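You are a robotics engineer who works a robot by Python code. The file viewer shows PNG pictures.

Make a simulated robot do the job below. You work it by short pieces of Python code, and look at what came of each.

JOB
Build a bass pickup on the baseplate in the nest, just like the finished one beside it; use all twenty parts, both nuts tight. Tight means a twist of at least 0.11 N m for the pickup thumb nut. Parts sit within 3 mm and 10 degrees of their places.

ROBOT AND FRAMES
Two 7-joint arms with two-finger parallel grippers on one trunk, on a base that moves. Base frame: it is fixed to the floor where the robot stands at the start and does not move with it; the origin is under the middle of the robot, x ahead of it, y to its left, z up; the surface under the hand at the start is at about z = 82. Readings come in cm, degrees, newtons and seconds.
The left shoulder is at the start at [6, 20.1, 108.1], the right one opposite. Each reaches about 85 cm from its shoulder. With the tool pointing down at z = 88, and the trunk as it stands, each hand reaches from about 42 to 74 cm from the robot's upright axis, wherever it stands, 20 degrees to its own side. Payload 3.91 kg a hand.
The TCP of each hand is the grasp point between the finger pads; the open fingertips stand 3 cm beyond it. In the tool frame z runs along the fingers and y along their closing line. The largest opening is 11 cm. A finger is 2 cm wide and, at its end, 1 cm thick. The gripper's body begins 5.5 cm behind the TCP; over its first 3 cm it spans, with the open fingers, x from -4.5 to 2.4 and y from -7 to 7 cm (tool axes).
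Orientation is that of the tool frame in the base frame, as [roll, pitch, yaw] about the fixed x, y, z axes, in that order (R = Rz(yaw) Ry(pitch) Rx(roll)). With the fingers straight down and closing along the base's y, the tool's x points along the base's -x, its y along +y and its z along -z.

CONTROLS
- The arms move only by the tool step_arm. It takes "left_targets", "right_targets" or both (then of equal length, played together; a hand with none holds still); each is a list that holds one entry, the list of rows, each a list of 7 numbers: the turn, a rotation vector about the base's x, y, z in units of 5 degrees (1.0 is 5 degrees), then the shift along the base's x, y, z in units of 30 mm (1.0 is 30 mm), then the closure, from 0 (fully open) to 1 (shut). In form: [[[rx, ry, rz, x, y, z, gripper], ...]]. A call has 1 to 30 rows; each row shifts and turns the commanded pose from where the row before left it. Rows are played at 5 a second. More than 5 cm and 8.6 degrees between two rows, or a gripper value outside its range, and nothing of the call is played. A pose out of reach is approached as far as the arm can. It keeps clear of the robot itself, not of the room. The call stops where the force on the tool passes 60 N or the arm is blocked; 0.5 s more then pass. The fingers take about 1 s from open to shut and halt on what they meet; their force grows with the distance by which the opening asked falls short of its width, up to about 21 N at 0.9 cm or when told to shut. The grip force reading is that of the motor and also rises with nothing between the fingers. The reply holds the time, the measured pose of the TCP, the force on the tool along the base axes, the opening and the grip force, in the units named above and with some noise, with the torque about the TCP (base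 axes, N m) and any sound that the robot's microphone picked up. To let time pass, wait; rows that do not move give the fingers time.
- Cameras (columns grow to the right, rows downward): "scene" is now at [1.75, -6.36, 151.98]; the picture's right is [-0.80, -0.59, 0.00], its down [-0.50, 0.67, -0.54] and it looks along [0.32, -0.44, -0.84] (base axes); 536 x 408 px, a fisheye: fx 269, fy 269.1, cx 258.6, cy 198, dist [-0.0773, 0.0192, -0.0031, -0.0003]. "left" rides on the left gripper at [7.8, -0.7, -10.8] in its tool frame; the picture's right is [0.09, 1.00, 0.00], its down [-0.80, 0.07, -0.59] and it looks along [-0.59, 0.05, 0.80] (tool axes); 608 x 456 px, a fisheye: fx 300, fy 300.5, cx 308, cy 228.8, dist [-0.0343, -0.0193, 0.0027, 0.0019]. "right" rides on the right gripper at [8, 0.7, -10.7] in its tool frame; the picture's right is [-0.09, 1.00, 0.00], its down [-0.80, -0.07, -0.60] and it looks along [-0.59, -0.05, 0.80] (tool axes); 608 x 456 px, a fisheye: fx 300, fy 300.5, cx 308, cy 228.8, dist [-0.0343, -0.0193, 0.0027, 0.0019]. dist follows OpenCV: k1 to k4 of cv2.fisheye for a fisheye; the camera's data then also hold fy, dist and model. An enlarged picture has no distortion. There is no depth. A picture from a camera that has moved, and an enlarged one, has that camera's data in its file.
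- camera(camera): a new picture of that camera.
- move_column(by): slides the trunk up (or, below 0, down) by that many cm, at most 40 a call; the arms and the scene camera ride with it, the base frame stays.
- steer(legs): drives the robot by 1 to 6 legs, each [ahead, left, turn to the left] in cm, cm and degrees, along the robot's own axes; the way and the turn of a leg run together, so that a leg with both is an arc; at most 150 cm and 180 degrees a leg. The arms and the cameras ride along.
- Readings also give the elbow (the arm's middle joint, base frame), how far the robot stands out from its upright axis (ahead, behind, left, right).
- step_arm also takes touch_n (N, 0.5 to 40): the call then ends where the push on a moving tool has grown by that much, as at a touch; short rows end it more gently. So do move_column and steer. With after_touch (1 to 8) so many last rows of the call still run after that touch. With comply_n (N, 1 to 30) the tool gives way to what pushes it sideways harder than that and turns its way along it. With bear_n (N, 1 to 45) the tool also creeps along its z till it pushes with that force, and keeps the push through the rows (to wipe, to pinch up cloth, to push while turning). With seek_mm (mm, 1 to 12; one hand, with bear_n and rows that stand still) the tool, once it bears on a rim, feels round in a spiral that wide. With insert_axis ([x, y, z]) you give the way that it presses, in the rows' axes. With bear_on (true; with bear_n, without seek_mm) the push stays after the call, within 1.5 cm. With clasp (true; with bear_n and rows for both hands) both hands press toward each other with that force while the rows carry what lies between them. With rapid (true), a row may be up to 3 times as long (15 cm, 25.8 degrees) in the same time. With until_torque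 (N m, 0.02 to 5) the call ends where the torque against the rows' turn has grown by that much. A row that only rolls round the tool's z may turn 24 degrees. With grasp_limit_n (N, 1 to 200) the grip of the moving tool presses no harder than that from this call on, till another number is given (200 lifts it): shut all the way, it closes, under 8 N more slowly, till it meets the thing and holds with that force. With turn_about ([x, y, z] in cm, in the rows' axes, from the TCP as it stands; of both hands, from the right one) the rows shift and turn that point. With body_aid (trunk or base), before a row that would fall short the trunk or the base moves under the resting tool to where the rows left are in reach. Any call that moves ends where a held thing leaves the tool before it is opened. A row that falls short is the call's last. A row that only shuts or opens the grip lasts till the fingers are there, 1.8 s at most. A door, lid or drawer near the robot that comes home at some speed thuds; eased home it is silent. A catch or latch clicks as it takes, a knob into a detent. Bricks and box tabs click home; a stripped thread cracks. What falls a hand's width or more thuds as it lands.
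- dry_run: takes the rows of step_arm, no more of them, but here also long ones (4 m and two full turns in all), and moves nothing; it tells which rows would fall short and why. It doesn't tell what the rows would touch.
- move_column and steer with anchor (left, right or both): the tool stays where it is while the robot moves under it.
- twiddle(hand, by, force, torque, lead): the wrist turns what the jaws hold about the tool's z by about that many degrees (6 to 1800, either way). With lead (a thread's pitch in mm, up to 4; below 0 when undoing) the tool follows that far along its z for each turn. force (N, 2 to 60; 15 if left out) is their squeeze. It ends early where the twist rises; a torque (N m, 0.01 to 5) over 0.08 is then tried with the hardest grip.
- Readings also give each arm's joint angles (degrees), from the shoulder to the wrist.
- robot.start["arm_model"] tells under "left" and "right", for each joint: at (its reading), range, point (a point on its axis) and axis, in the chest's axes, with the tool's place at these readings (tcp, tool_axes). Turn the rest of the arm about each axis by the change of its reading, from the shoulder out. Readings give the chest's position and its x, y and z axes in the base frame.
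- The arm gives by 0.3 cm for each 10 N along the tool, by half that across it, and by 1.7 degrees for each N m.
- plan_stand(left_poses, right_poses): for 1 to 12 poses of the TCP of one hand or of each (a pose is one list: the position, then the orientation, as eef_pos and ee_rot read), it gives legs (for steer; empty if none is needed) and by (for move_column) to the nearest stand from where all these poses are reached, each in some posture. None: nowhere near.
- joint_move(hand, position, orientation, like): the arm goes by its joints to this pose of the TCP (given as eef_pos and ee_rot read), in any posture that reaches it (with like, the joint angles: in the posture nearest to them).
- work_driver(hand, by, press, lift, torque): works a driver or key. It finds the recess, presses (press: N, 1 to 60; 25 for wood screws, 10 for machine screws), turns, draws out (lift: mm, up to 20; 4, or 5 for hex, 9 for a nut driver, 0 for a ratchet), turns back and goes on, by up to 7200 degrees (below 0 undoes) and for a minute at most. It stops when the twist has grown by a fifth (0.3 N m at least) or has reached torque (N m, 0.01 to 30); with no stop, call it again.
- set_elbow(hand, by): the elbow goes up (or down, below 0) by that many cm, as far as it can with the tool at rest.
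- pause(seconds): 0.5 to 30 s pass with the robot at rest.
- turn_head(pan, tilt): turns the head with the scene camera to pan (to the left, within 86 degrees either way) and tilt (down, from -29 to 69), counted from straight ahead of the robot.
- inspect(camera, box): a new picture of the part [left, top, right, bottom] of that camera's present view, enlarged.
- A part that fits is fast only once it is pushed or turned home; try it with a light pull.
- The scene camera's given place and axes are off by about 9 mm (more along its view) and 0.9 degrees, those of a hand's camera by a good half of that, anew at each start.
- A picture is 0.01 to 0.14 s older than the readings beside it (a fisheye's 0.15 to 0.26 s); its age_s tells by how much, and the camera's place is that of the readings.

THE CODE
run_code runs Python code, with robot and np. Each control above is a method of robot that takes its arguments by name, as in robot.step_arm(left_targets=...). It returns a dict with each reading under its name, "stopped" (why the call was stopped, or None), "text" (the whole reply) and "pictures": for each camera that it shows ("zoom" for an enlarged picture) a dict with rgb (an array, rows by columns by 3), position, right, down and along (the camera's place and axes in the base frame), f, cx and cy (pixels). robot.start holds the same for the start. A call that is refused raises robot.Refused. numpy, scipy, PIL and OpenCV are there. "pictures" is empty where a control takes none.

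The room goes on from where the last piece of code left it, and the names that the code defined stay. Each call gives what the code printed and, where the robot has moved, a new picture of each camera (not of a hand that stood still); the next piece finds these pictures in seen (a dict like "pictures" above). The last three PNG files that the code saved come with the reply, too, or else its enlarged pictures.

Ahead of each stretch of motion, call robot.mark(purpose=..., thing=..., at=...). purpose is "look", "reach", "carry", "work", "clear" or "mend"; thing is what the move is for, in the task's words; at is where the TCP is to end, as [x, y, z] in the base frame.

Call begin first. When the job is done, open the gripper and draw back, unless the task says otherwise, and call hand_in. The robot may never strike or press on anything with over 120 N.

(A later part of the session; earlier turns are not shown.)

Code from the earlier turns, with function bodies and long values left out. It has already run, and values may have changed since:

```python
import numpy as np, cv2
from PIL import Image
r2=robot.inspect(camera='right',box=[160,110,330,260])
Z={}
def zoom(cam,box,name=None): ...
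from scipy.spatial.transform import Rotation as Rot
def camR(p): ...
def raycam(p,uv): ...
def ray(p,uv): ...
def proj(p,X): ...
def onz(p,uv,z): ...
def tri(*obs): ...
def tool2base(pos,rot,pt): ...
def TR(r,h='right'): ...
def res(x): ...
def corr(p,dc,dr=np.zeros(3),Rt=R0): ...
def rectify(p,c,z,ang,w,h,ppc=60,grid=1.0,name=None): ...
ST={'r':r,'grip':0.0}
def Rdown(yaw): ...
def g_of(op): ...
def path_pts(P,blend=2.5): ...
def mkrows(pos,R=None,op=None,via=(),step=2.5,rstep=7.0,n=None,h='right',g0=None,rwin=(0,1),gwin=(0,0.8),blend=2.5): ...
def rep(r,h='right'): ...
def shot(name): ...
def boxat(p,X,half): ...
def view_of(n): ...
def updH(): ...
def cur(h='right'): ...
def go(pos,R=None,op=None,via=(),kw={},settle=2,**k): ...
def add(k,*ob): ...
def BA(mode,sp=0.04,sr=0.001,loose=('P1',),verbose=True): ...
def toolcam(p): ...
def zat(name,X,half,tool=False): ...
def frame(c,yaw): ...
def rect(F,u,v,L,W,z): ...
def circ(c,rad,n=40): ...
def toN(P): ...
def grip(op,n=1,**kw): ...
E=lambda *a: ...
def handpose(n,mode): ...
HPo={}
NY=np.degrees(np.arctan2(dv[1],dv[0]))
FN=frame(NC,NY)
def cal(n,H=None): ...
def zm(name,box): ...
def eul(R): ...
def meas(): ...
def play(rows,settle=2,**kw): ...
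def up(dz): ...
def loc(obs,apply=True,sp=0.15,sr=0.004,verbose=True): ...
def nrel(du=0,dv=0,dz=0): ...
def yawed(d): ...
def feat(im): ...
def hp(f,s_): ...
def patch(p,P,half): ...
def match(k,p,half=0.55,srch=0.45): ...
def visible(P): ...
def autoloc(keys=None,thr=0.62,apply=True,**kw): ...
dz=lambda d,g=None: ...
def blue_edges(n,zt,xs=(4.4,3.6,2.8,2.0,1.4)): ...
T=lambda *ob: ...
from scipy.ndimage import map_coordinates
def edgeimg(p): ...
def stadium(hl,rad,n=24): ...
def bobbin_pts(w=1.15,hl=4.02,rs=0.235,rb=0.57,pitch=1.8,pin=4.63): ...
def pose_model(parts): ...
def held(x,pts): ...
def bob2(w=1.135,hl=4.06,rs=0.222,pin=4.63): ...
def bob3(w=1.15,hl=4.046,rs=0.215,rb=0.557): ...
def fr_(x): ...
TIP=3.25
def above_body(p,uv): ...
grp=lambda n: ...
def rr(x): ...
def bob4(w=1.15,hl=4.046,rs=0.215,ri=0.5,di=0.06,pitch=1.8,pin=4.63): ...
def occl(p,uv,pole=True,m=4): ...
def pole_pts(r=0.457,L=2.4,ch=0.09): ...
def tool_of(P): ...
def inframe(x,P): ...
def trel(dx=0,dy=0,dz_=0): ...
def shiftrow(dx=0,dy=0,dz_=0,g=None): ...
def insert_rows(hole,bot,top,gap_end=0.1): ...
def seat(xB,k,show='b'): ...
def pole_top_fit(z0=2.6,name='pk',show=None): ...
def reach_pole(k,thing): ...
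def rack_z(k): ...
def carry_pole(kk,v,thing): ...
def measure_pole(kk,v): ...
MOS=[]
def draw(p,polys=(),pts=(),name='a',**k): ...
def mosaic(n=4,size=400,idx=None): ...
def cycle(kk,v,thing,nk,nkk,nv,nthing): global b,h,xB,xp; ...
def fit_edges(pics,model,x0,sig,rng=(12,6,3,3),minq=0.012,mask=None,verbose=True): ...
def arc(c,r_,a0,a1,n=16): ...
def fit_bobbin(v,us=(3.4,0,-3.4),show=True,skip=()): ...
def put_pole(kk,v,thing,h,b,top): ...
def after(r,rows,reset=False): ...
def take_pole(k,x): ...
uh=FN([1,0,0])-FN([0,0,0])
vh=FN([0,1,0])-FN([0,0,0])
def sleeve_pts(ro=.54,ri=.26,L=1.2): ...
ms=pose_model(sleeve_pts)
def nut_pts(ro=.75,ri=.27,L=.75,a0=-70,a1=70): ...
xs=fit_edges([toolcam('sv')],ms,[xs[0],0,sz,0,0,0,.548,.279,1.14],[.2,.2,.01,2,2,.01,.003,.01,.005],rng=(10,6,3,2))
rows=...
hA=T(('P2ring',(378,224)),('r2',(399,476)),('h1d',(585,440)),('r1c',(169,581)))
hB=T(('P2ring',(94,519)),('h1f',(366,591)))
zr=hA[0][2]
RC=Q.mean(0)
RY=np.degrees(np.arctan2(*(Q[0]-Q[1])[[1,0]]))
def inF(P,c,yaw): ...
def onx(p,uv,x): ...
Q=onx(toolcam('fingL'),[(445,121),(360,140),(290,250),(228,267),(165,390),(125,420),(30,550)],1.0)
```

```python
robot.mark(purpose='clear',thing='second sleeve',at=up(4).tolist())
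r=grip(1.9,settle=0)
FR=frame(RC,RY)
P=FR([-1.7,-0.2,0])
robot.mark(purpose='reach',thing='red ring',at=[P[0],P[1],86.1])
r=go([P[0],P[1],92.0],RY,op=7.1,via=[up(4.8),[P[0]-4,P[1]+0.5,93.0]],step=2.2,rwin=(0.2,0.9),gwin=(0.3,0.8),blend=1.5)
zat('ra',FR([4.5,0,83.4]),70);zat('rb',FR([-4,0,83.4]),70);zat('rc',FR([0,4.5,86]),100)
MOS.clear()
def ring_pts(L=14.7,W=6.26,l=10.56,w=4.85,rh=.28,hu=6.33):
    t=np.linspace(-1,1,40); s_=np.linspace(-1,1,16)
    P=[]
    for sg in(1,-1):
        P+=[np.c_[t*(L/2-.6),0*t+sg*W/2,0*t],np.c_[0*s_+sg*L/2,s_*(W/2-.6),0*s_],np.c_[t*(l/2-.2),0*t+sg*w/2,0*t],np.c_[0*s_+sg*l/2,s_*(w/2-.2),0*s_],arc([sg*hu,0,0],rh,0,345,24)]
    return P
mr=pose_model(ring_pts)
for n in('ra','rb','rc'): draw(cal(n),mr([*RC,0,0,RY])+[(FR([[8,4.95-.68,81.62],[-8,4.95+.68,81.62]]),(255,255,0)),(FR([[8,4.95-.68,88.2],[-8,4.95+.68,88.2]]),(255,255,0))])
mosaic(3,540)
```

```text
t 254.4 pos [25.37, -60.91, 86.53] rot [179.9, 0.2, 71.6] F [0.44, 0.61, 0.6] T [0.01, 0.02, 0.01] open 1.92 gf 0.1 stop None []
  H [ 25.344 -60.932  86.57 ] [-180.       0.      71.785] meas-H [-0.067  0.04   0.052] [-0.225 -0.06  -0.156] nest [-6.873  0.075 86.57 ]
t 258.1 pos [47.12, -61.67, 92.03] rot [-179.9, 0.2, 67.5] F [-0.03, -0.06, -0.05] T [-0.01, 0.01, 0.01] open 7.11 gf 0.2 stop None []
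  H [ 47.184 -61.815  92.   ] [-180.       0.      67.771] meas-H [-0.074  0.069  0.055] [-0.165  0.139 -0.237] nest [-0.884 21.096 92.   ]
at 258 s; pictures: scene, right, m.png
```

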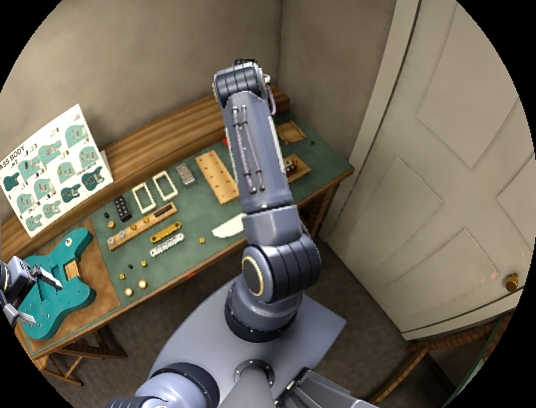

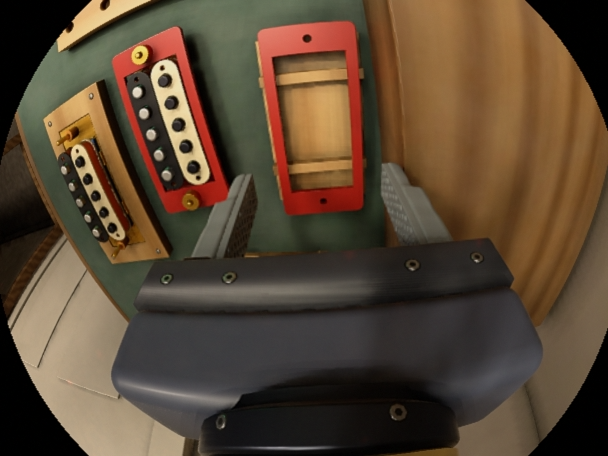

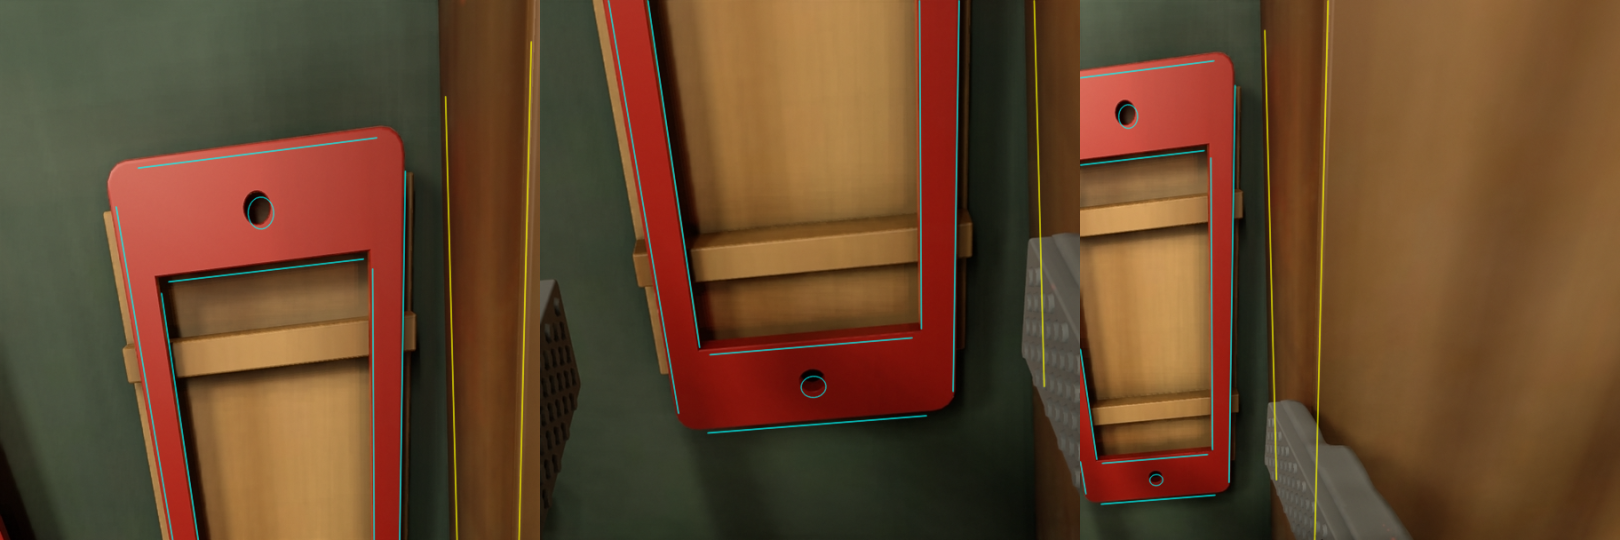

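```python
pics=[toolcam('ra'),toolcam('rb')]
c=tool_of(RC+FR([0.12,-0.06,0])-FR([0,0,0]))
xr=fit_edges(pics,mr,[*c,0,0,0,14.7,6.26,10.56,4.85,.3,6.33],[.2,.2,.2,.15,.15,1,.1,.1,.1,.1,.05,.005],rng=(8,5,3,2),mask=lambda p,uv:occl(p,uv,pole=False))
for p_ in pics: draw(p_,mr(xr))
zat('rd',FR([-1.7,4.5,84]),55); draw(toolcam('rd')); mosaic(3,540)
print(held(xr,[[0,0,0]]))
# shelf foot and top in the ring's frame
def to_ring(P): return Rot.from_euler('xyz',xr[3:6],degrees=True).inv().apply(P-xr[:3])
tc=toolcam('rc'); k_=608/540
print('foot',to_ring(onz(tc,[((1261-1080)*k_,30*k_),((1270-1080)*k_,380*k_)],xr[2]+1.8)))
print('rails',to_ring(onz(toolcam('rb'),[((971-540)*k_,222*k_),((971-540)*k_,255*k_),((637-540)*k_,255*k_),((641-540)*k_,286*k_)],xr[2]+.45)))
```

```text
fit [ 1.811  0.171  8.651  0.007 -0.002 -0.319 14.834  6.401 10.598  4.817  0.286  6.329] n 308 med 0.48 inl 1.0
[[ 48.028 -60.203  83.349]]
foot [[ 7.875  4.256  1.799]
 [-3.216  5.092  1.799]]
rails [[-3.1    3.553  0.45 ]
 [-3.847  3.566  0.45 ]
 [-3.131 -3.508  0.451]
 [-3.857 -3.545  0.451]]
at 258 s; pictures: m.png
```

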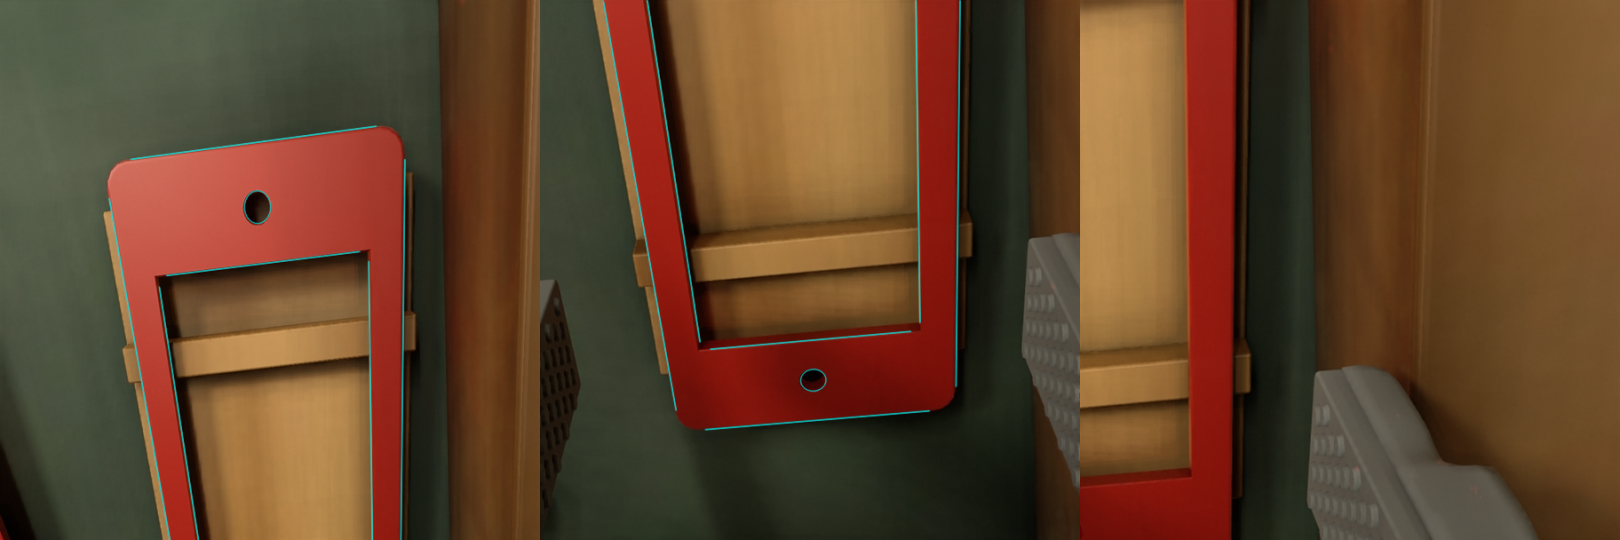

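```python
def ring_world(x):
    A=held(x,[[0,0,0],[1,0,0]]); return A[0],np.degrees(np.arctan2(*(A[1]-A[0])[[1,0]]))
RC2,RY2=ring_world(xr); FR=frame(RC2,RY2); print(RC2,RY2)
r=go(FR([-1.9,-0.28,RC2[2]+0.35+TIP]),RY2,op=6.75,step=1.0,gwin=(0,0.3),kw=dict(touch_n=4))
zat('ra',FR([4.5,0,83.4]),70);zat('rb',FR([-4,0,83.4]),80)
pics=[toolcam('ra'),toolcam('rb')]
RSIG=[.2,.2,.2,.15,.15,1,.002,.002,.002,.002,.002,.002]
xr=fit_edges(pics,mr,[*tool_of(RC2),0,0,0,*xr[6:]],RSIG,rng=(10,5,3,2),mask=lambda p,uv:occl(p,uv,pole=False))
for p_ in pics: draw(p_,mr(xr))
zat('rd',[0,3.8,2],55,tool=True); draw(toolcam('rd')); mosaic(3,540)
```

```text
[ 48.028 -60.203  83.349] 68.0899428426952
t 260.7 pos [47.06, -61.74, 87.03] rot [179.9, -0.1, 67.8] F [-0.3, -0.06, -0.51] T [0.04, -0.01, -0.03] open 6.76 gf 0.0 stop None []
  H [ 47.059 -61.861  86.949] [-180.      0.     68.09] meas-H [-0.019  0.052  0.041] [-0.083 -0.121 -0.253] nest [-0.968 20.992 86.949]
fit [ 1.843  0.213  3.527  0.032 -0.128  0.003 14.834  6.4   10.598  4.817  0.287  6.328] n 258 med 0.6 inl 0.97
at 261 s; pictures: scene, right, m.png
```

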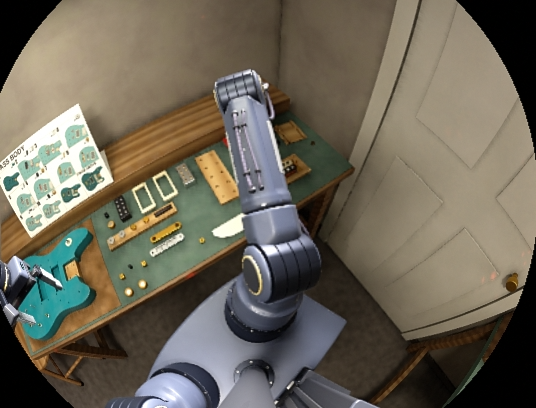

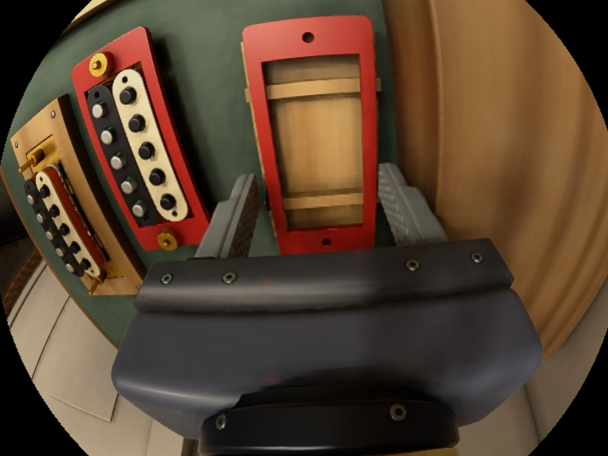

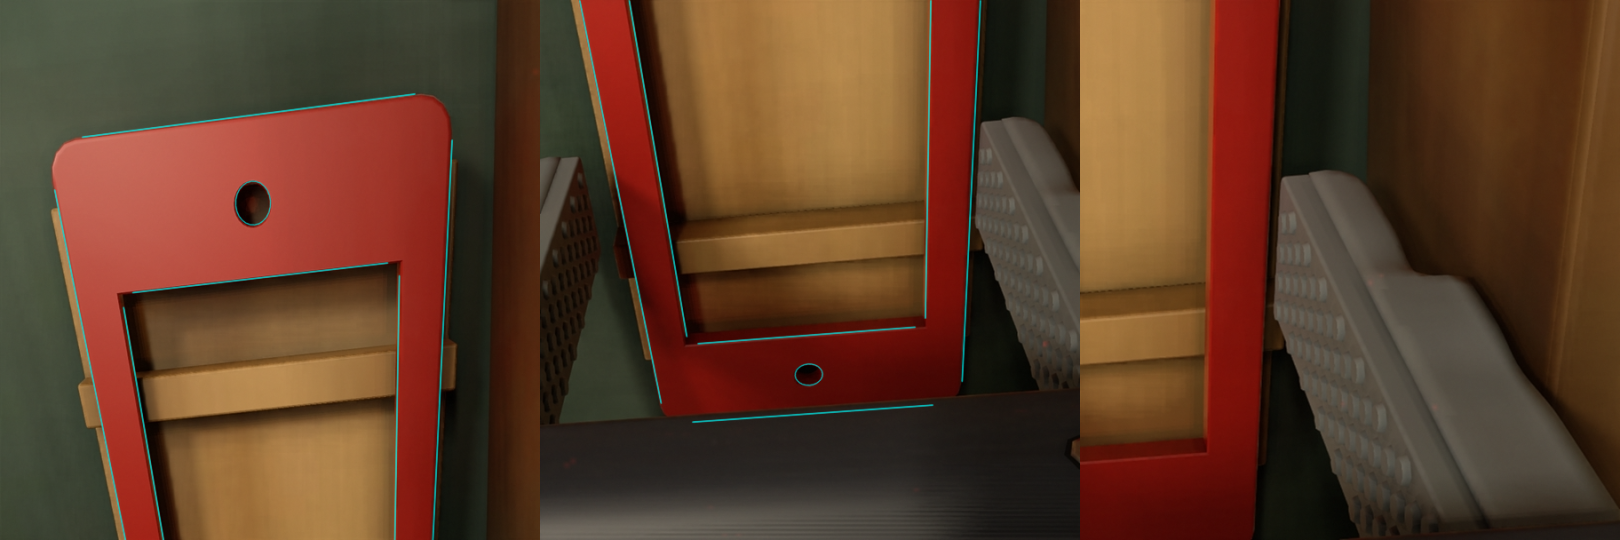

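```python
rows=[shiftrow(0,0.09,-0.04),shiftrow(0,0.05,-0.06),dz(-0.1),dz(-0.2),dz(-0.25),dz(-0.17)]
r=play(rows,settle=2,touch_n=4)
if not r['stopped']:
    r=grip(0,settle=2,grasp_limit_n=12)
zat('ra',FR([4.5,0,83.4]),70);zat('rb',FR([-4,0,83.4]),80)
pics=[toolcam('ra'),toolcam('rb')]
xr=fit_edges(pics,mr,[1.84,0,2.7,0,0,0,*xr[6:]],RSIG,rng=(10,5,3,2),mask=lambda p,uv:occl(p,uv,pole=False))
for p_ in pics: draw(p_,mr(xr))
mosaic(2,540)
```

```text
t 262.5 pos [47.16, -61.76, 86.03] rot [179.8, 0.0, 67.9] F [-1.6, 0.12, 0.38] T [0.03, -0.01, 0.02] open 6.75 gf 0.0 stop None []
  H [ 47.189 -61.914  86.129] [-180.      0.     68.09] meas-H [-0.016  0.07  -0.068] [-0.03  -0.128 -0.263] nest [-0.977 21.132 86.129]
t 263.7 pos [47.2, -61.81, 86.04] rot [179.9, 0.0, 67.9] F [-0.88, 0.13, 0.59] T [-0.01, -0.06, -0.01] open 6.31 gf 11.7 stop None []
  H [ 47.189 -61.914  86.129] [-180.      0.     68.09] meas-H [ 0.013  0.08  -0.087] [-0.049 -0.062 -0.206] nest [-0.977 21.132 86.129]
fit [ 1.881  0.021  2.722  0.032 -0.133  0.039 14.834  6.4   10.598  4.817  0.287  6.328] n 225 med 0.6 inl 0.97
at 264 s; pictures: scene, right, m.png
```

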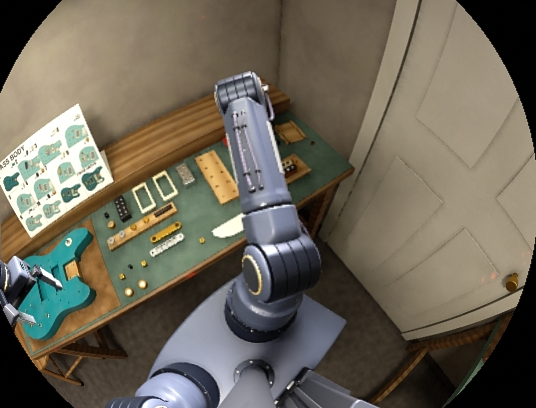

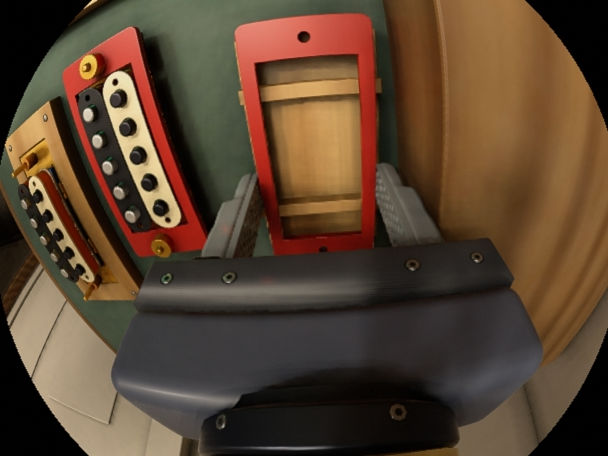

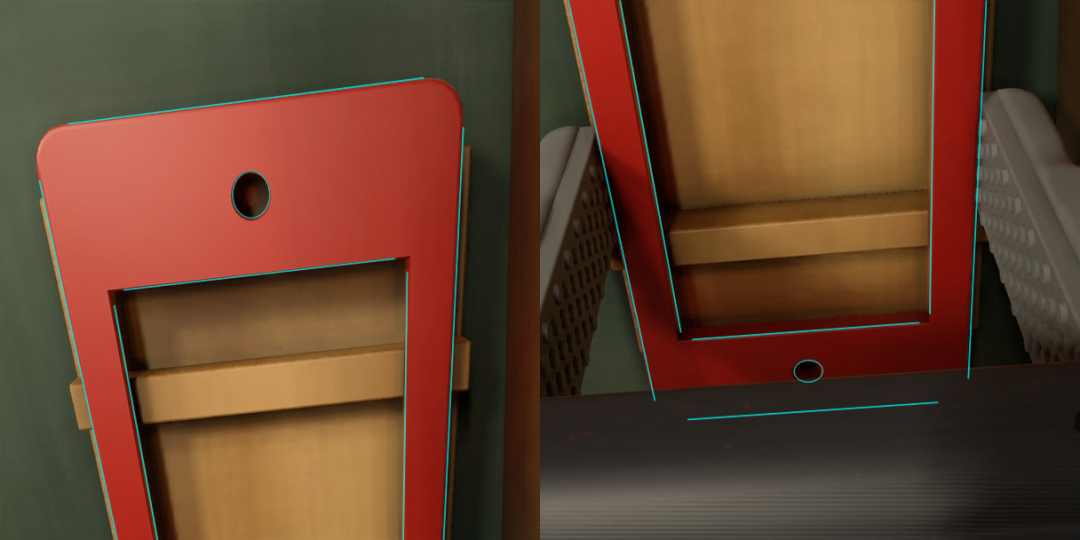

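```python
robot.mark(purpose='carry',thing='red ring',at=FN([-1.88,0,87.35]).tolist())
r=go(FN([-1.88,0,89.45]),NY,via=[trel(0,-0.5,4.8),FN([-1.88,0.5,91.2])],step=1.8,rwin=(0.25,0.85),blend=1.5)
def ring_fit():
    global xr
    zat('ra',[6.8,0,2.7],65,tool=True);zat('rb',[-1.5,0,2.7],75,tool=True)
    pics=[toolcam('ra'),toolcam('rb')]
    xr=fit_edges(pics,mr,[*xr[:3],0,0,0,*xr[6:]],[.1,.1,.05,.3,1,.5]+RSIG[6:],rng=(6,4,2),mask=lambda p,uv:occl(p,uv,pole=False))
    return pics
pics=ring_fit()
for p_ in pics: draw(p_,mr(xr))
zat('re',inframe(xr,[6.33,0,0]),20,tool=True); draw(toolcam('re'),mr(xr)); mosaic(3,540)
```

```text
t 267.9 pos [26.76, -56.06, 89.41] rot [179.9, 0.1, 71.7] F [0.02, 0.03, -0.32] T [-0.01, 0.02, 0.03] open 6.31 gf 12.6 stop None []
  H [ 26.834 -56.166  89.45 ] [180.      0.     71.785] meas-H [0.009 0.045 0.019] [-0.2  -0.01 -0.12] nest [-1.88 -0.   89.45]
fit [ 1.885 -0.012  2.752 -0.02  -0.551  0.318 14.834  6.401 10.598  4.816  0.288  6.328] n 221 med 0.63 inl 0.96
at 268 s; pictures: scene, right, m.png
```

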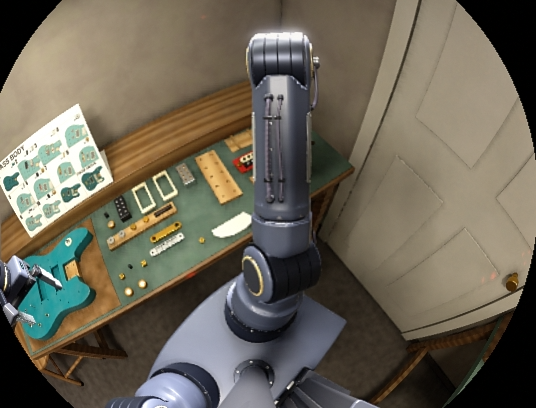

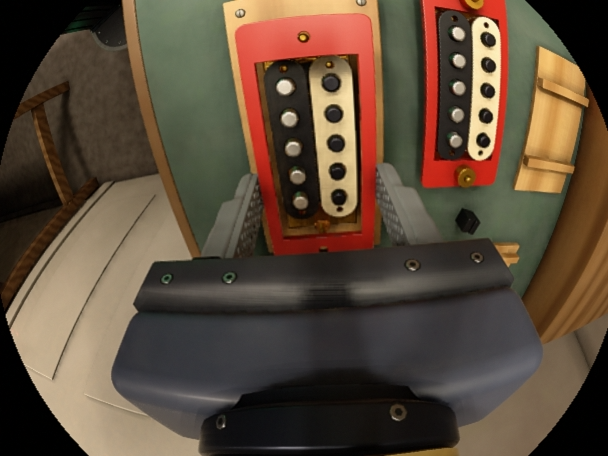

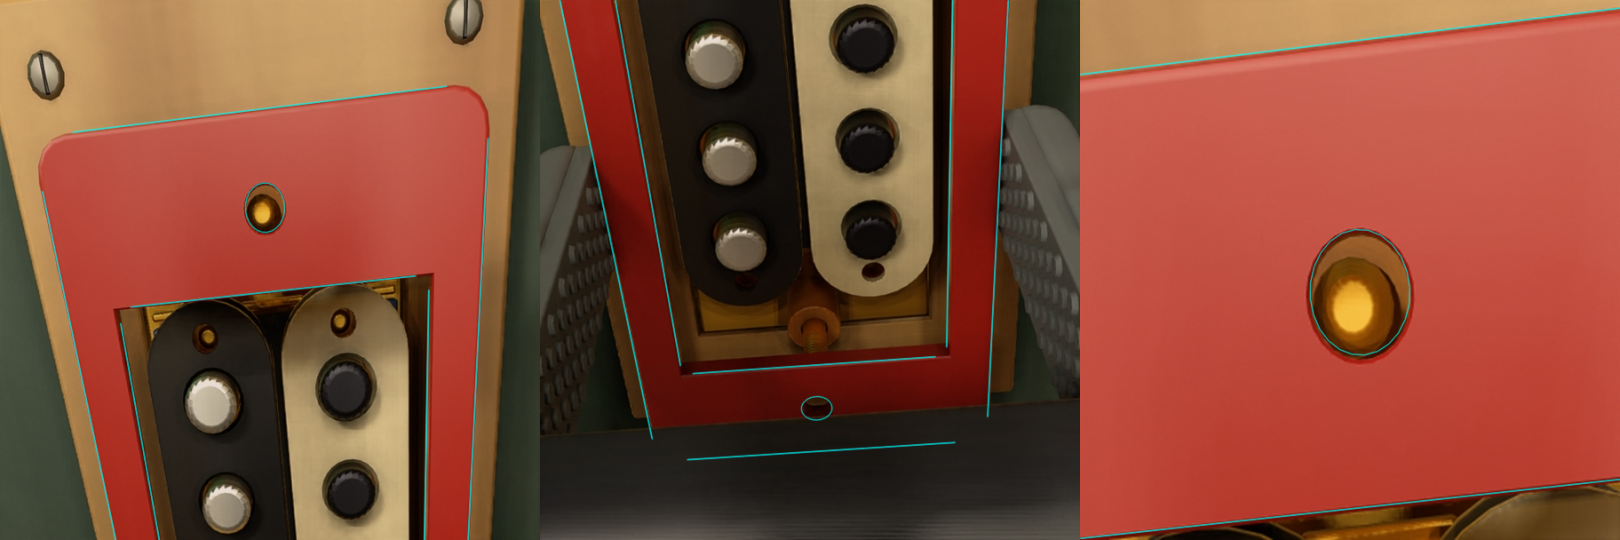

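```python
k_=608/540
zs=ST['H'][0][2]-85.8
sn=onz(toolcam('re'),((1352-1080)*k_,311*k_),zs); print('near stud',sn,'hole',inframe(xr,[6.33,0,0.45]))
zat('rf',[-4.4,0,4.6],18,tool=True)
pics=[toolcam('ra'),toolcam('rb')]
t_=np.linspace(-4,4,40)
cre=[arc([-4.046,0,0],1.15,90,270,30),np.c_[t_,0*t_+1.15,0*t_],circ([4.63,0,0],.215,24),circ([-4.63,0,0],.215,24)]
xc_=fit_edges(pics,pose_model(cre),[*tool_of(FN([0,1.17,84.85])),0,0,0],[.2,.2,.1,.1,.15,.4],rng=(8,4,2))
print('studs from cream',inframe(xc_,[[6.33,-1.21,-.95],[-6.33,-1.21,-.95]]),'far hole',inframe(xr,[-6.33,0,0.45]))
q=inframe(xc_,[-6.33,-1.21,.78]); draw(toolcam('rf'),[circ(q,.548),circ(q-[0,0,.7],.235)]); draw(pics[1],pose_model(cre)(xc_)); mosaic(2,540)
```

```text
near stud [ 8.139 -0.045  3.65 ] hole [8.21  0.023 3.263]
fit [ 1.867  1.215  4.601 -0.002  0.019 -0.132] n 116 med 0.25 inl 0.99
studs from cream [[ 8.194 -0.009  3.649]
 [-4.466  0.02   3.653]] far hole [-4.449 -0.047  3.141]
at 268 s; pictures: m.png
```

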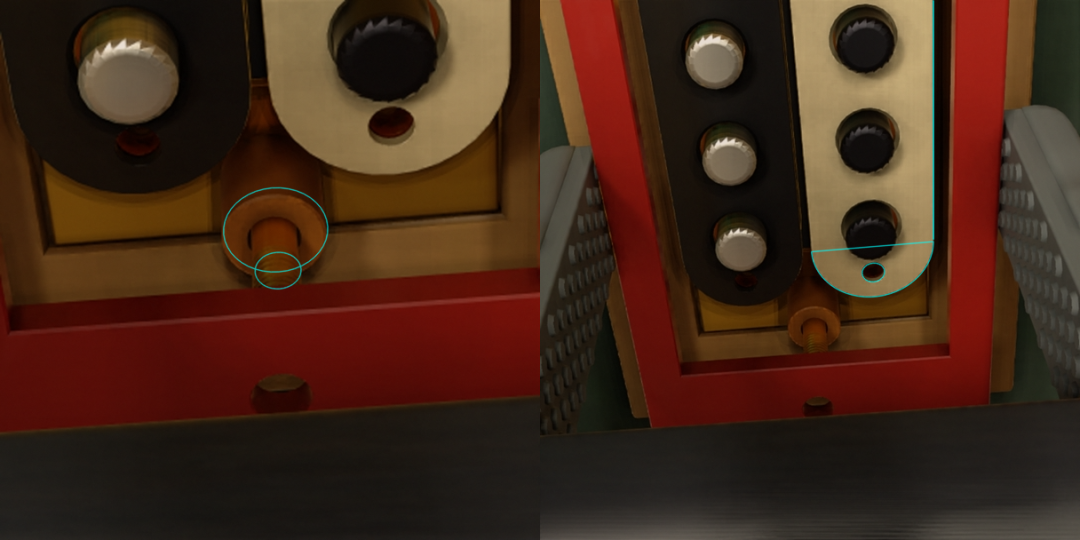

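```python
rows=mkrows(trel(-0.07,0.008,-0.2),yawed(0.5),n=2)+[dz(-d) for d in (0.1,0.15,0.2,0.25,0.2,0.15,0.15,0.2,0.25,0.2,0.12)]
r=play(rows,settle=3,touch_n=6)
pics=ring_fit()
xc_=fit_edges(pics,pose_model(cre),[*tool_of(FN([0,1.17,84.85])),0,0,0],[.2,.2,.1,.1,.15,.4],rng=(8,4,2))
for p_ in pics: draw(p_)
zat('re',inframe(xr,[6.33,0,0]),20,tool=True); draw(toolcam('re')); mosaic(3,540)
```

```text
t 271.3 pos [26.8, -56.06, 87.41] rot [180.0, 0.1, 72.1] F [2.18, 1.76, 0.36] T [0.05, -0.07, -0.04] open 6.31 gf 12.3 stop None []
  H [ 26.819 -56.235  87.28 ] [-180.       0.      72.285] meas-H [-0.069  0.095  0.033] [-0.047 -0.011 -0.159] nest [-1.95   0.008 87.28 ]
fit [ 1.881  0.016  2.725  0.139 -0.251  0.116 14.833  6.4   10.599  4.817  0.288  6.328] n 220 med 0.52 inl 0.87
fit [1.954 1.256 2.447 0.001 0.005 0.178] n 116 med 0.23 inl 1.0
at 271 s; pictures: scene, right, m.png
```

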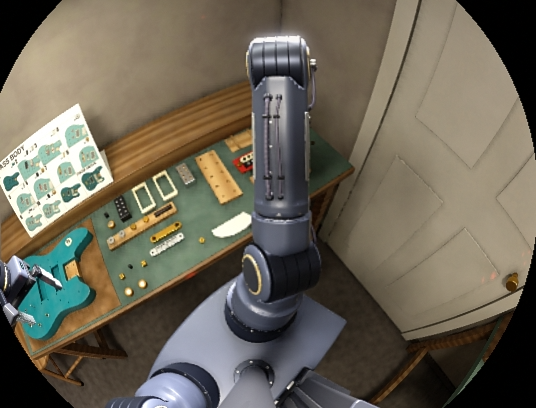

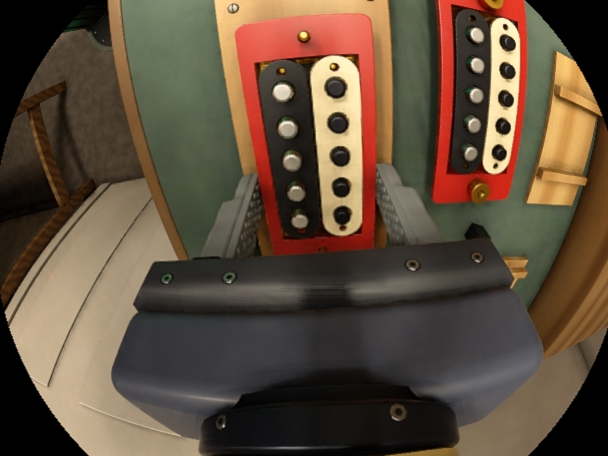

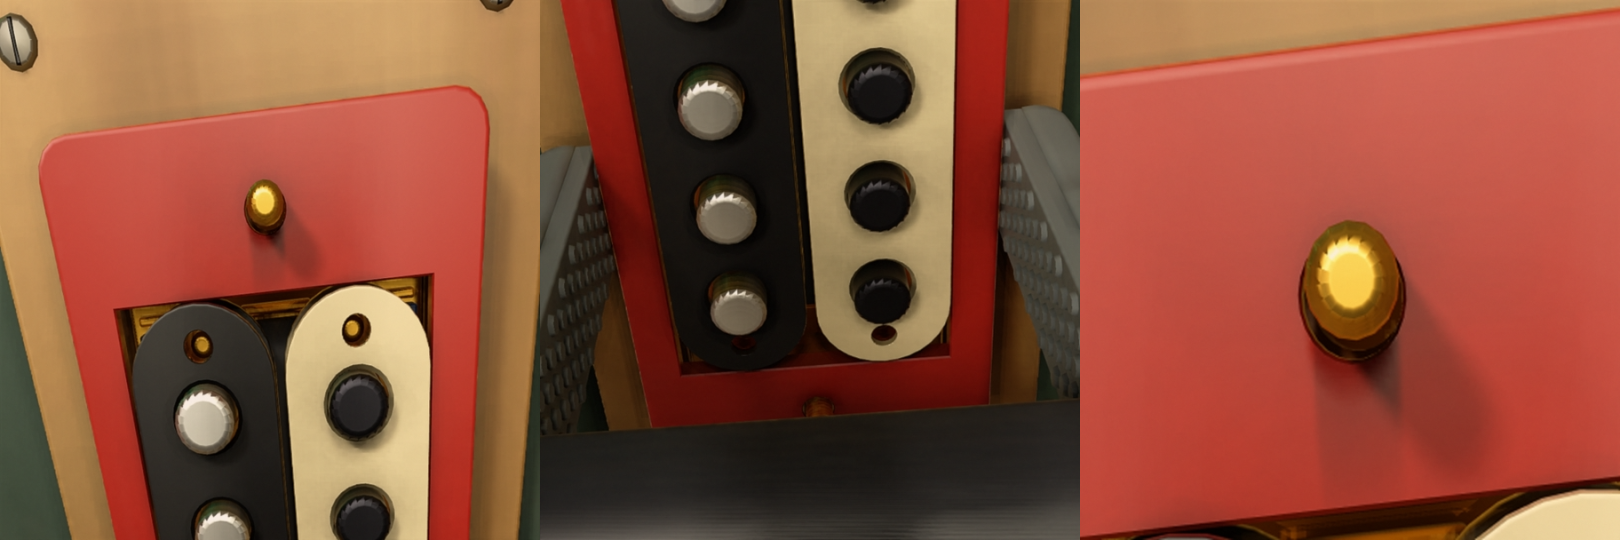

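```python
p=cal('s2'); 
# stud axis from its base and tip in that picture
base=onz(p,(880-608,268),82.93); tip=onz(p,(908-608,408),85.8); print(toN(base),toN(tip))
d=p['position']-base; d[2]=0; d/=np.linalg.norm(d)
zz=np.arange(83.2,85.8,0.004); ax=base+(tip-base)*((zz-82.93)/2.87)[:,None]+0.235*d
uv=proj(p,ax); g=map_coordinates(p['rgb'].astype(float).mean(2),[uv[:,1],uv[:,0]],order=3)
from scipy.ndimage import gaussian_filter1d as gf
g2=g-gf(g,30); amp=gf(np.abs(g2),30)
print([(round(z,2),round(a,1)) for z,a in zip(zz[::40],amp[::40])])
m=(zz>84.5)&(zz<85.5); per=np.arange(0.05,0.3,0.002); sp=[abs((g2[m]*np.hanning(m.sum())*np.exp(2j*np.pi*zz[m]/q)).sum()) for q in per]; print('pitch',per[np.argmax(sp)],np.sort(sp)[-1]/np.median(sp))
robot.mark(purpose='clear',thing='red ring',at=up(3).tolist())
r=grip(7.2,settle=2)
H=autoloc(['sTR','hbL','hcL','hbR','hcR','mp2','mp5','mstL','mp1'],apply=False)
pics=ring_fit()
xc_=fit_edges(pics,pose_model(cre),xc_,[.2,.2,.1,.1,.15,.4],rng=(8,4,2))
Image.fromarray(Z['s2']['rgb'][200:460,180:400]).resize((440,520),Image.LANCZOS).save('t.png')
```

```text
[ 6.165 -0.048 82.93 ] [ 6.18  -0.074 85.8  ]
[(np.float64(83.2), np.float64(0.4)), (np.float64(83.36), np.float64(0.5)), (np.float64(83.52), np.float64(0.6)), (np.float64(83.68), np.float64(0.5)), (np.float64(83.84), np.float64(0.4)), (np.float64(84.0), np.float64(0.4)), (np.float64(84.16), np.float64(0.5)), (np.float64(84.32), np.float64(0.7)), (np.float64(84.48), np.float64(1.5)), (np.float64(84.64), np.float64(2.8)), (np.float64(84.8), np.float64(3.8)), (np.float64(84.96), np.float64(4.5)), (np.float64(85.12), np.float64(4.7)), (np.float64(85.28), np.float64(4.2)), (np.float64(85.44), np.float64(4.0)), (np.float64(85.6), np.float64(3.7)), (np.float64(85.76), np.float64(3.4))]
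pitch 0.09200000000000004 9.928180704052803
t 272.5 pos [26.83, -56.09, 87.34] rot [180.0, 0.0, 72.1] F [0.93, 0.57, 0.12] T [0.01, 0.02, 0.02] open 7.23 gf 0.0 stop None []
  H [ 26.819 -56.235  87.28 ] [-180.       0.      72.285] meas-H [-0.028  0.017 -0.04 ] [ 0.004  0.006 -0.182] nest [-1.95   0.008 87.28 ]
hbL:0.87 hcL:0.87 hbR:0.92 hcR:0.91 mp2:0.87 mp5:0.90 mstL:0.43 mp1:0.85
loc d [-0.077 -0.051  0.051] [ 0.235 -0.078 -0.105] res [ 1.7 -1.2  0.3 -1.   0.4  0.2 -0.4  0.6 -0.9  1.2  0.8 -1.3 -2.3  1.6] -> nest [-2.023 -0.049 87.331] [179.997  -0.248  72.18 ]
fit [ 1.892  0.046  2.647  0.048 -0.157  0.114 14.833  6.4   10.599  4.818  0.288  6.328] n 235 med 0.66 inl 0.86
fit [ 1.976  1.284  2.355  0.001 -0.011  0.175] n 116 med 0.23 inl 1.0
at 273 s; pictures: scene, right, t.png
```

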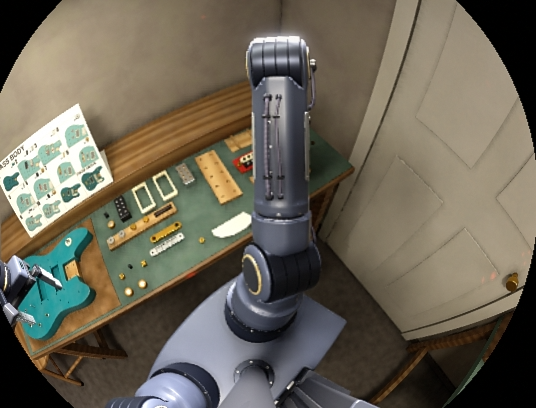

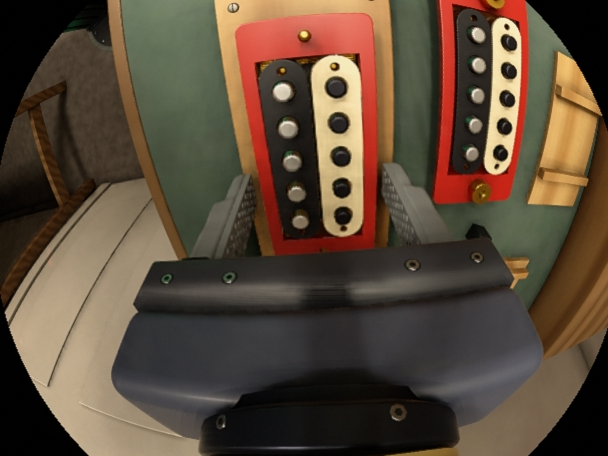

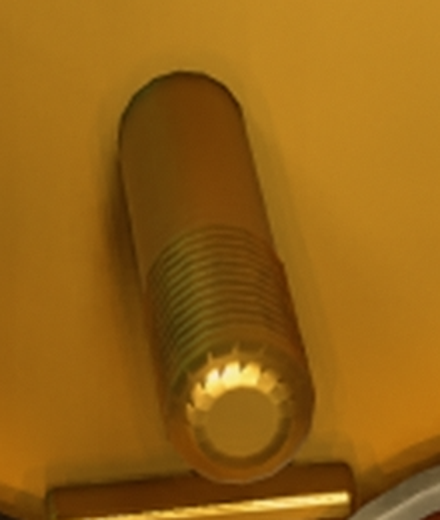

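```python
P=np.array([21.259,-72.617,0])+(-0.031*uh+5.549*vh)
robot.mark(purpose='reach',thing='first thumb nut',at=[P[0],P[1],85.37])
r=go([P[0],P[1],85.37],NY,op=2.6,via=[up(3.4),[P[0],P[1],90.0]],step=2.0,gwin=(0.3,0.75),blend=1.3)
zat('nv',[0,0,3],30,tool=True)
mn=pose_model(nut_pts)
def nut_fit(name,x0,sz=0.15,show=True):
    x=fit_edges([toolcam(name)],mn,[*x0,0,0,0,.749,.275,.782],[.2,.2,sz,.3,.3,.01,.001,.002,.02],rng=(20,10,5,3))
    if show: draw(toolcam(name),mn(x))
    return x
xn=nut_fit('nv',[0,0,2.8]); mosaic(1,500)
```

```text
t 276.2 pos [26.4, -74.25, 85.35] rot [179.8, 0.1, 71.6] F [-0.2, 0.3, -0.39] T [0.01, 0.01, -0.02] open 2.74 gf 0.1 stop None []
  H [ 26.52  -74.381  85.37 ] [-180.       0.      71.785] meas-H [-0.104  0.148 -0.047] [-0.164 -0.139 -0.145] nest [-19.28    5.396  85.37 ]
fit [-0.155  0.136  2.836  0.021 -0.026 -0.     0.749  0.275  0.781] n 98 med 0.62 inl 0.76
at 276 s; pictures: scene, right, m.png
```

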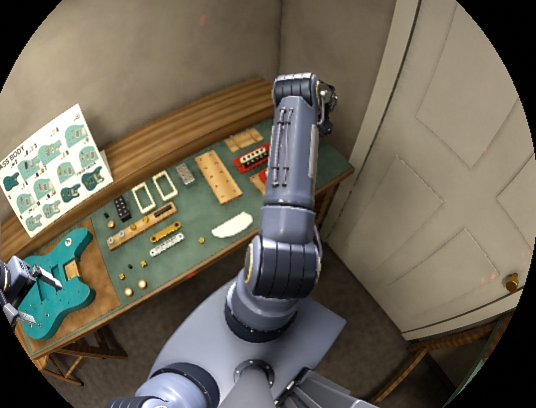

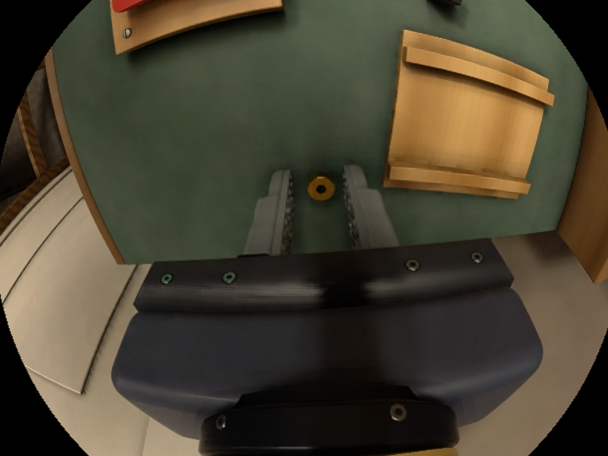

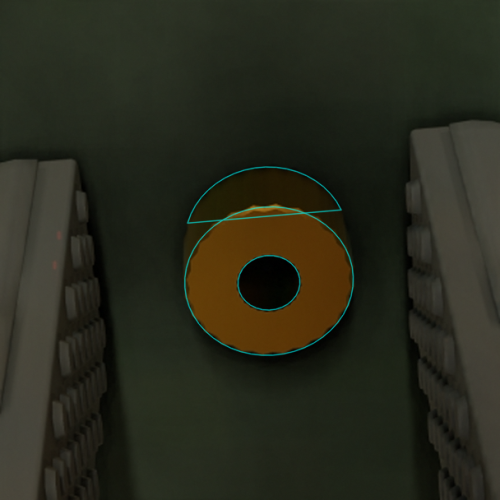

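```python
rows=[shiftrow(-0.09,0.07,-0.03,g_of(2.3)),shiftrow(-0.065,0.055,-0.02,g_of(2.0)),dz(0,g_of(2.0)),dz(0,1.0)]
r=play(rows,settle=2,grasp_limit_n=10)
zat('nv',[0,0,3],30,tool=True); xn=nut_fit('nv',[0,0,2.79],sz=0.05)
robot.mark(purpose='carry',thing='first thumb nut',at=FN([-6.33,0,89.3]).tolist())
r=go(FN([-6.37,0,89.95]),NY,via=[up(5.0),FN([-7.0,0.3,91.0])],step=1.8,blend=1.3)
zat('nv',[0,0,3.6],28,tool=True); xn=nut_fit('nv',xn[:3],sz=0.03)
zat('ra',FN([-3.5,0,84.8]),75); pics=[toolcam('ra')]
xq=fit_edges(pics,mr,[*tool_of(FN([0,0,84.57])),0,0,0,*xr[6:]],[.2,.2,.1,.1,.15,.4]+RSIG[6:],rng=(8,5,3,2),mask=occl)
draw(pics[0],mr(xq)); print('far hole',inframe(xq,[-6.33,0,0])); mosaic(3,540)
```

```text
t 277.9 pos [26.7, -74.51, 85.42] rot [-179.8, -0.1, 71.6] F [-0.17, -0.2, 0.76] T [0.0, 0.04, 0.03] open 1.39 gf 10.2 stop None []
  H [ 26.591 -74.567  85.32 ] [-180.       0.      71.785] meas-H [0.03  0.09  0.056] [ 0.167  0.117 -0.211] nest [-19.435   5.521  85.32 ]
fit [ 0.044  0.005  2.84  -0.016 -0.074 -0.     0.749  0.276  0.764] n 97 med 0.64 inl 0.78
t 281.2 pos [25.32, -60.35, 90.11] rot [-179.9, -0.1, 71.6] F [0.18, 0.2, -0.56] T [0.02, 0.04, 0.04] open 1.39 gf 10.2 stop None []
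  H [ 25.43  -60.431  89.95 ] [-180.       0.      71.785] meas-H [-0.051  0.007  0.07 ] [ 0.068  0.035 -0.19 ] nest [-6.37  0.   89.95]
fit [ 0.037  0.001  2.848 -0.033 -0.025  0.     0.749  0.276  0.776] n 98 med 0.78 inl 0.77
fit [ 6.302  0.018  5.387  0.003  0.026 -0.259 14.833  6.4   10.599  4.818  0.288  6.328] n 114 med 0.45 inl 0.99
far hole [-0.028  0.047  5.39 ]
at 281 s; pictures: scene, right, m.png
```

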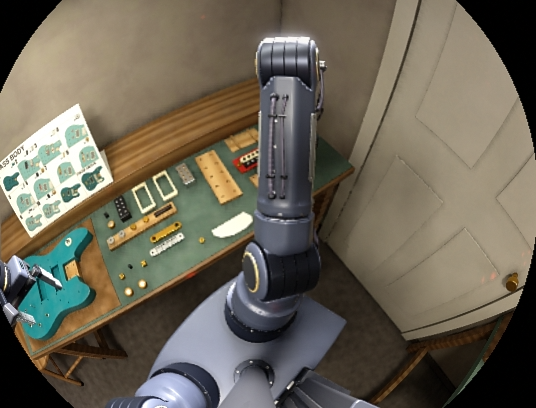

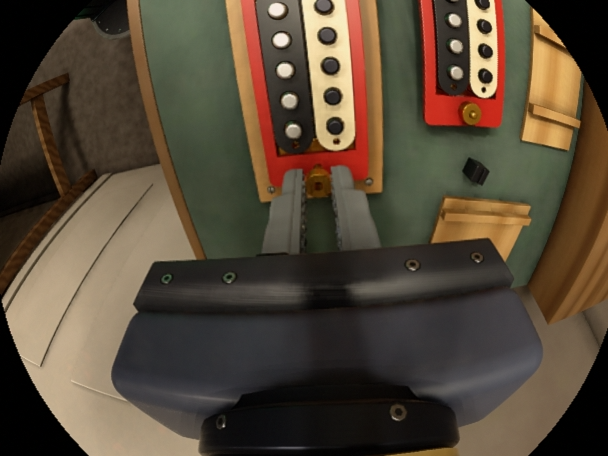

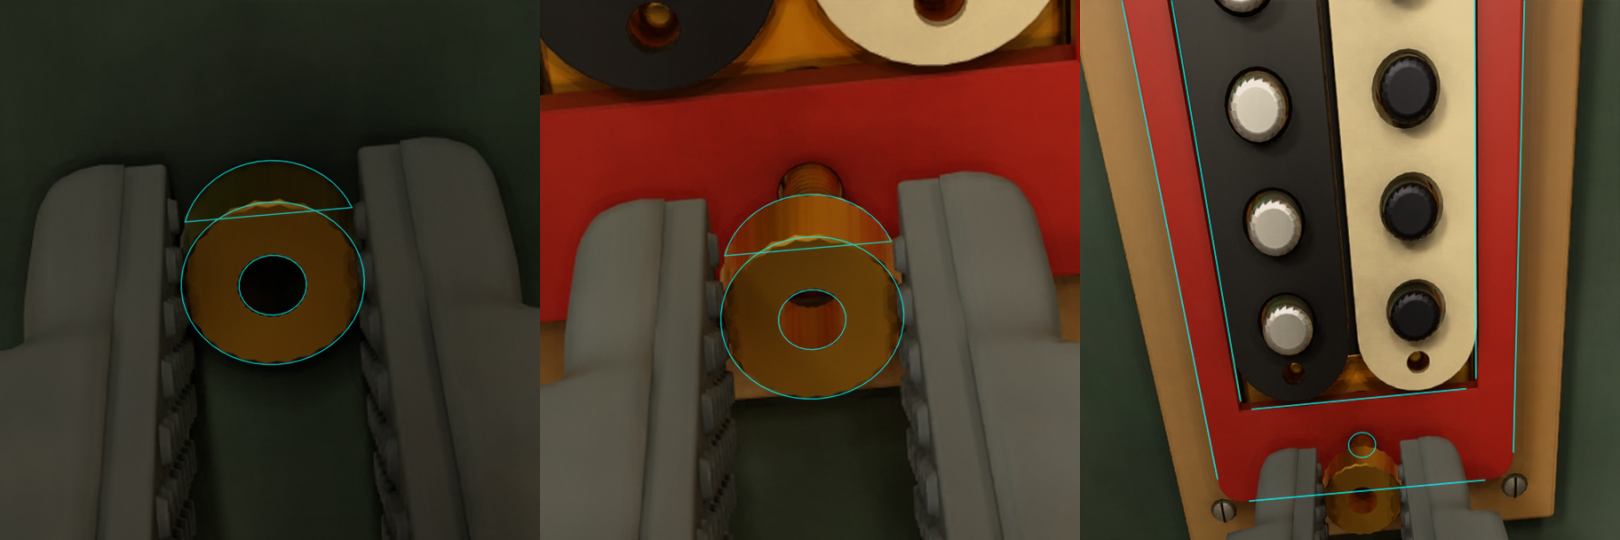

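```python
rows=[shiftrow(-0.04,0.03,-0.13),shiftrow(-0.02,0.02,-0.13)]+[dz(-0.09)]*9
r=play(rows,settle=2,touch_n=3)
def look_nut(us=-3.5,hole=-6.33,x0=None,show=True):
    global xn,xq
    zat('nv',[0,0,3.3],28,tool=True); xn=nut_fit('nv',xn[:3] if x0 is None else x0,sz=0.03,show=show)
    zat('ra',FN([us,0,84.8]),75); pics=[toolcam('ra')]
    e=eul(ST['H'][1].inv()*E(180,0,NY))
    xq=fit_edges(pics,mr,[*tool_of(FN([0,0,84.57])),*e,*xr[6:]],[.2,.2,.15,.1,.15,.6]+RSIG[6:],rng=(10,6,3,2),mask=occl)
    if show: draw(pics[0],mr(xq))
    h=inframe(xq,[hole,0,0]); print('ring hole',h,'nut bottom above ring',h[2]-xn[2]-0.78)
look_nut(); mosaic(2,540)
```

```text
t 283.3 pos [25.52, -60.47, 89.42] rot [-179.9, -0.1, 71.6] F [-0.5, 0.0, 0.4] T [-0.02, 0.02, -0.04] open 1.39 gf 10.3 stop stopped in row 8 (right hand): the force on the tool changed by as much as was asked; the commanded pose now lies on the row's line, as far along as the tool got []
  (pose taken from readings; command was [ 25.459 -60.504  88.88 ] )
  H [ 25.385 -60.595  89.29 ] [-179.87    -0.132   71.595] meas-H [0.07 0.11 0.12] [0. 0. 0.] nest [-6.54   0.009 89.29 ]
fit [ 0.022 -0.005  2.853  0.039  0.158 -0.     0.749  0.275  0.791] n 96 med 0.91 inl 0.74
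fit [ 6.357 -0.126  4.839 -0.125 -0.092 -0.27  14.833  6.4   10.599  4.818  0.288  6.328] n 114 med 0.53 inl 0.96
ring hole [ 0.027 -0.096  4.829] nut bottom above ring 1.195311679705805
at 283 s; pictures: scene, right, m.png
```

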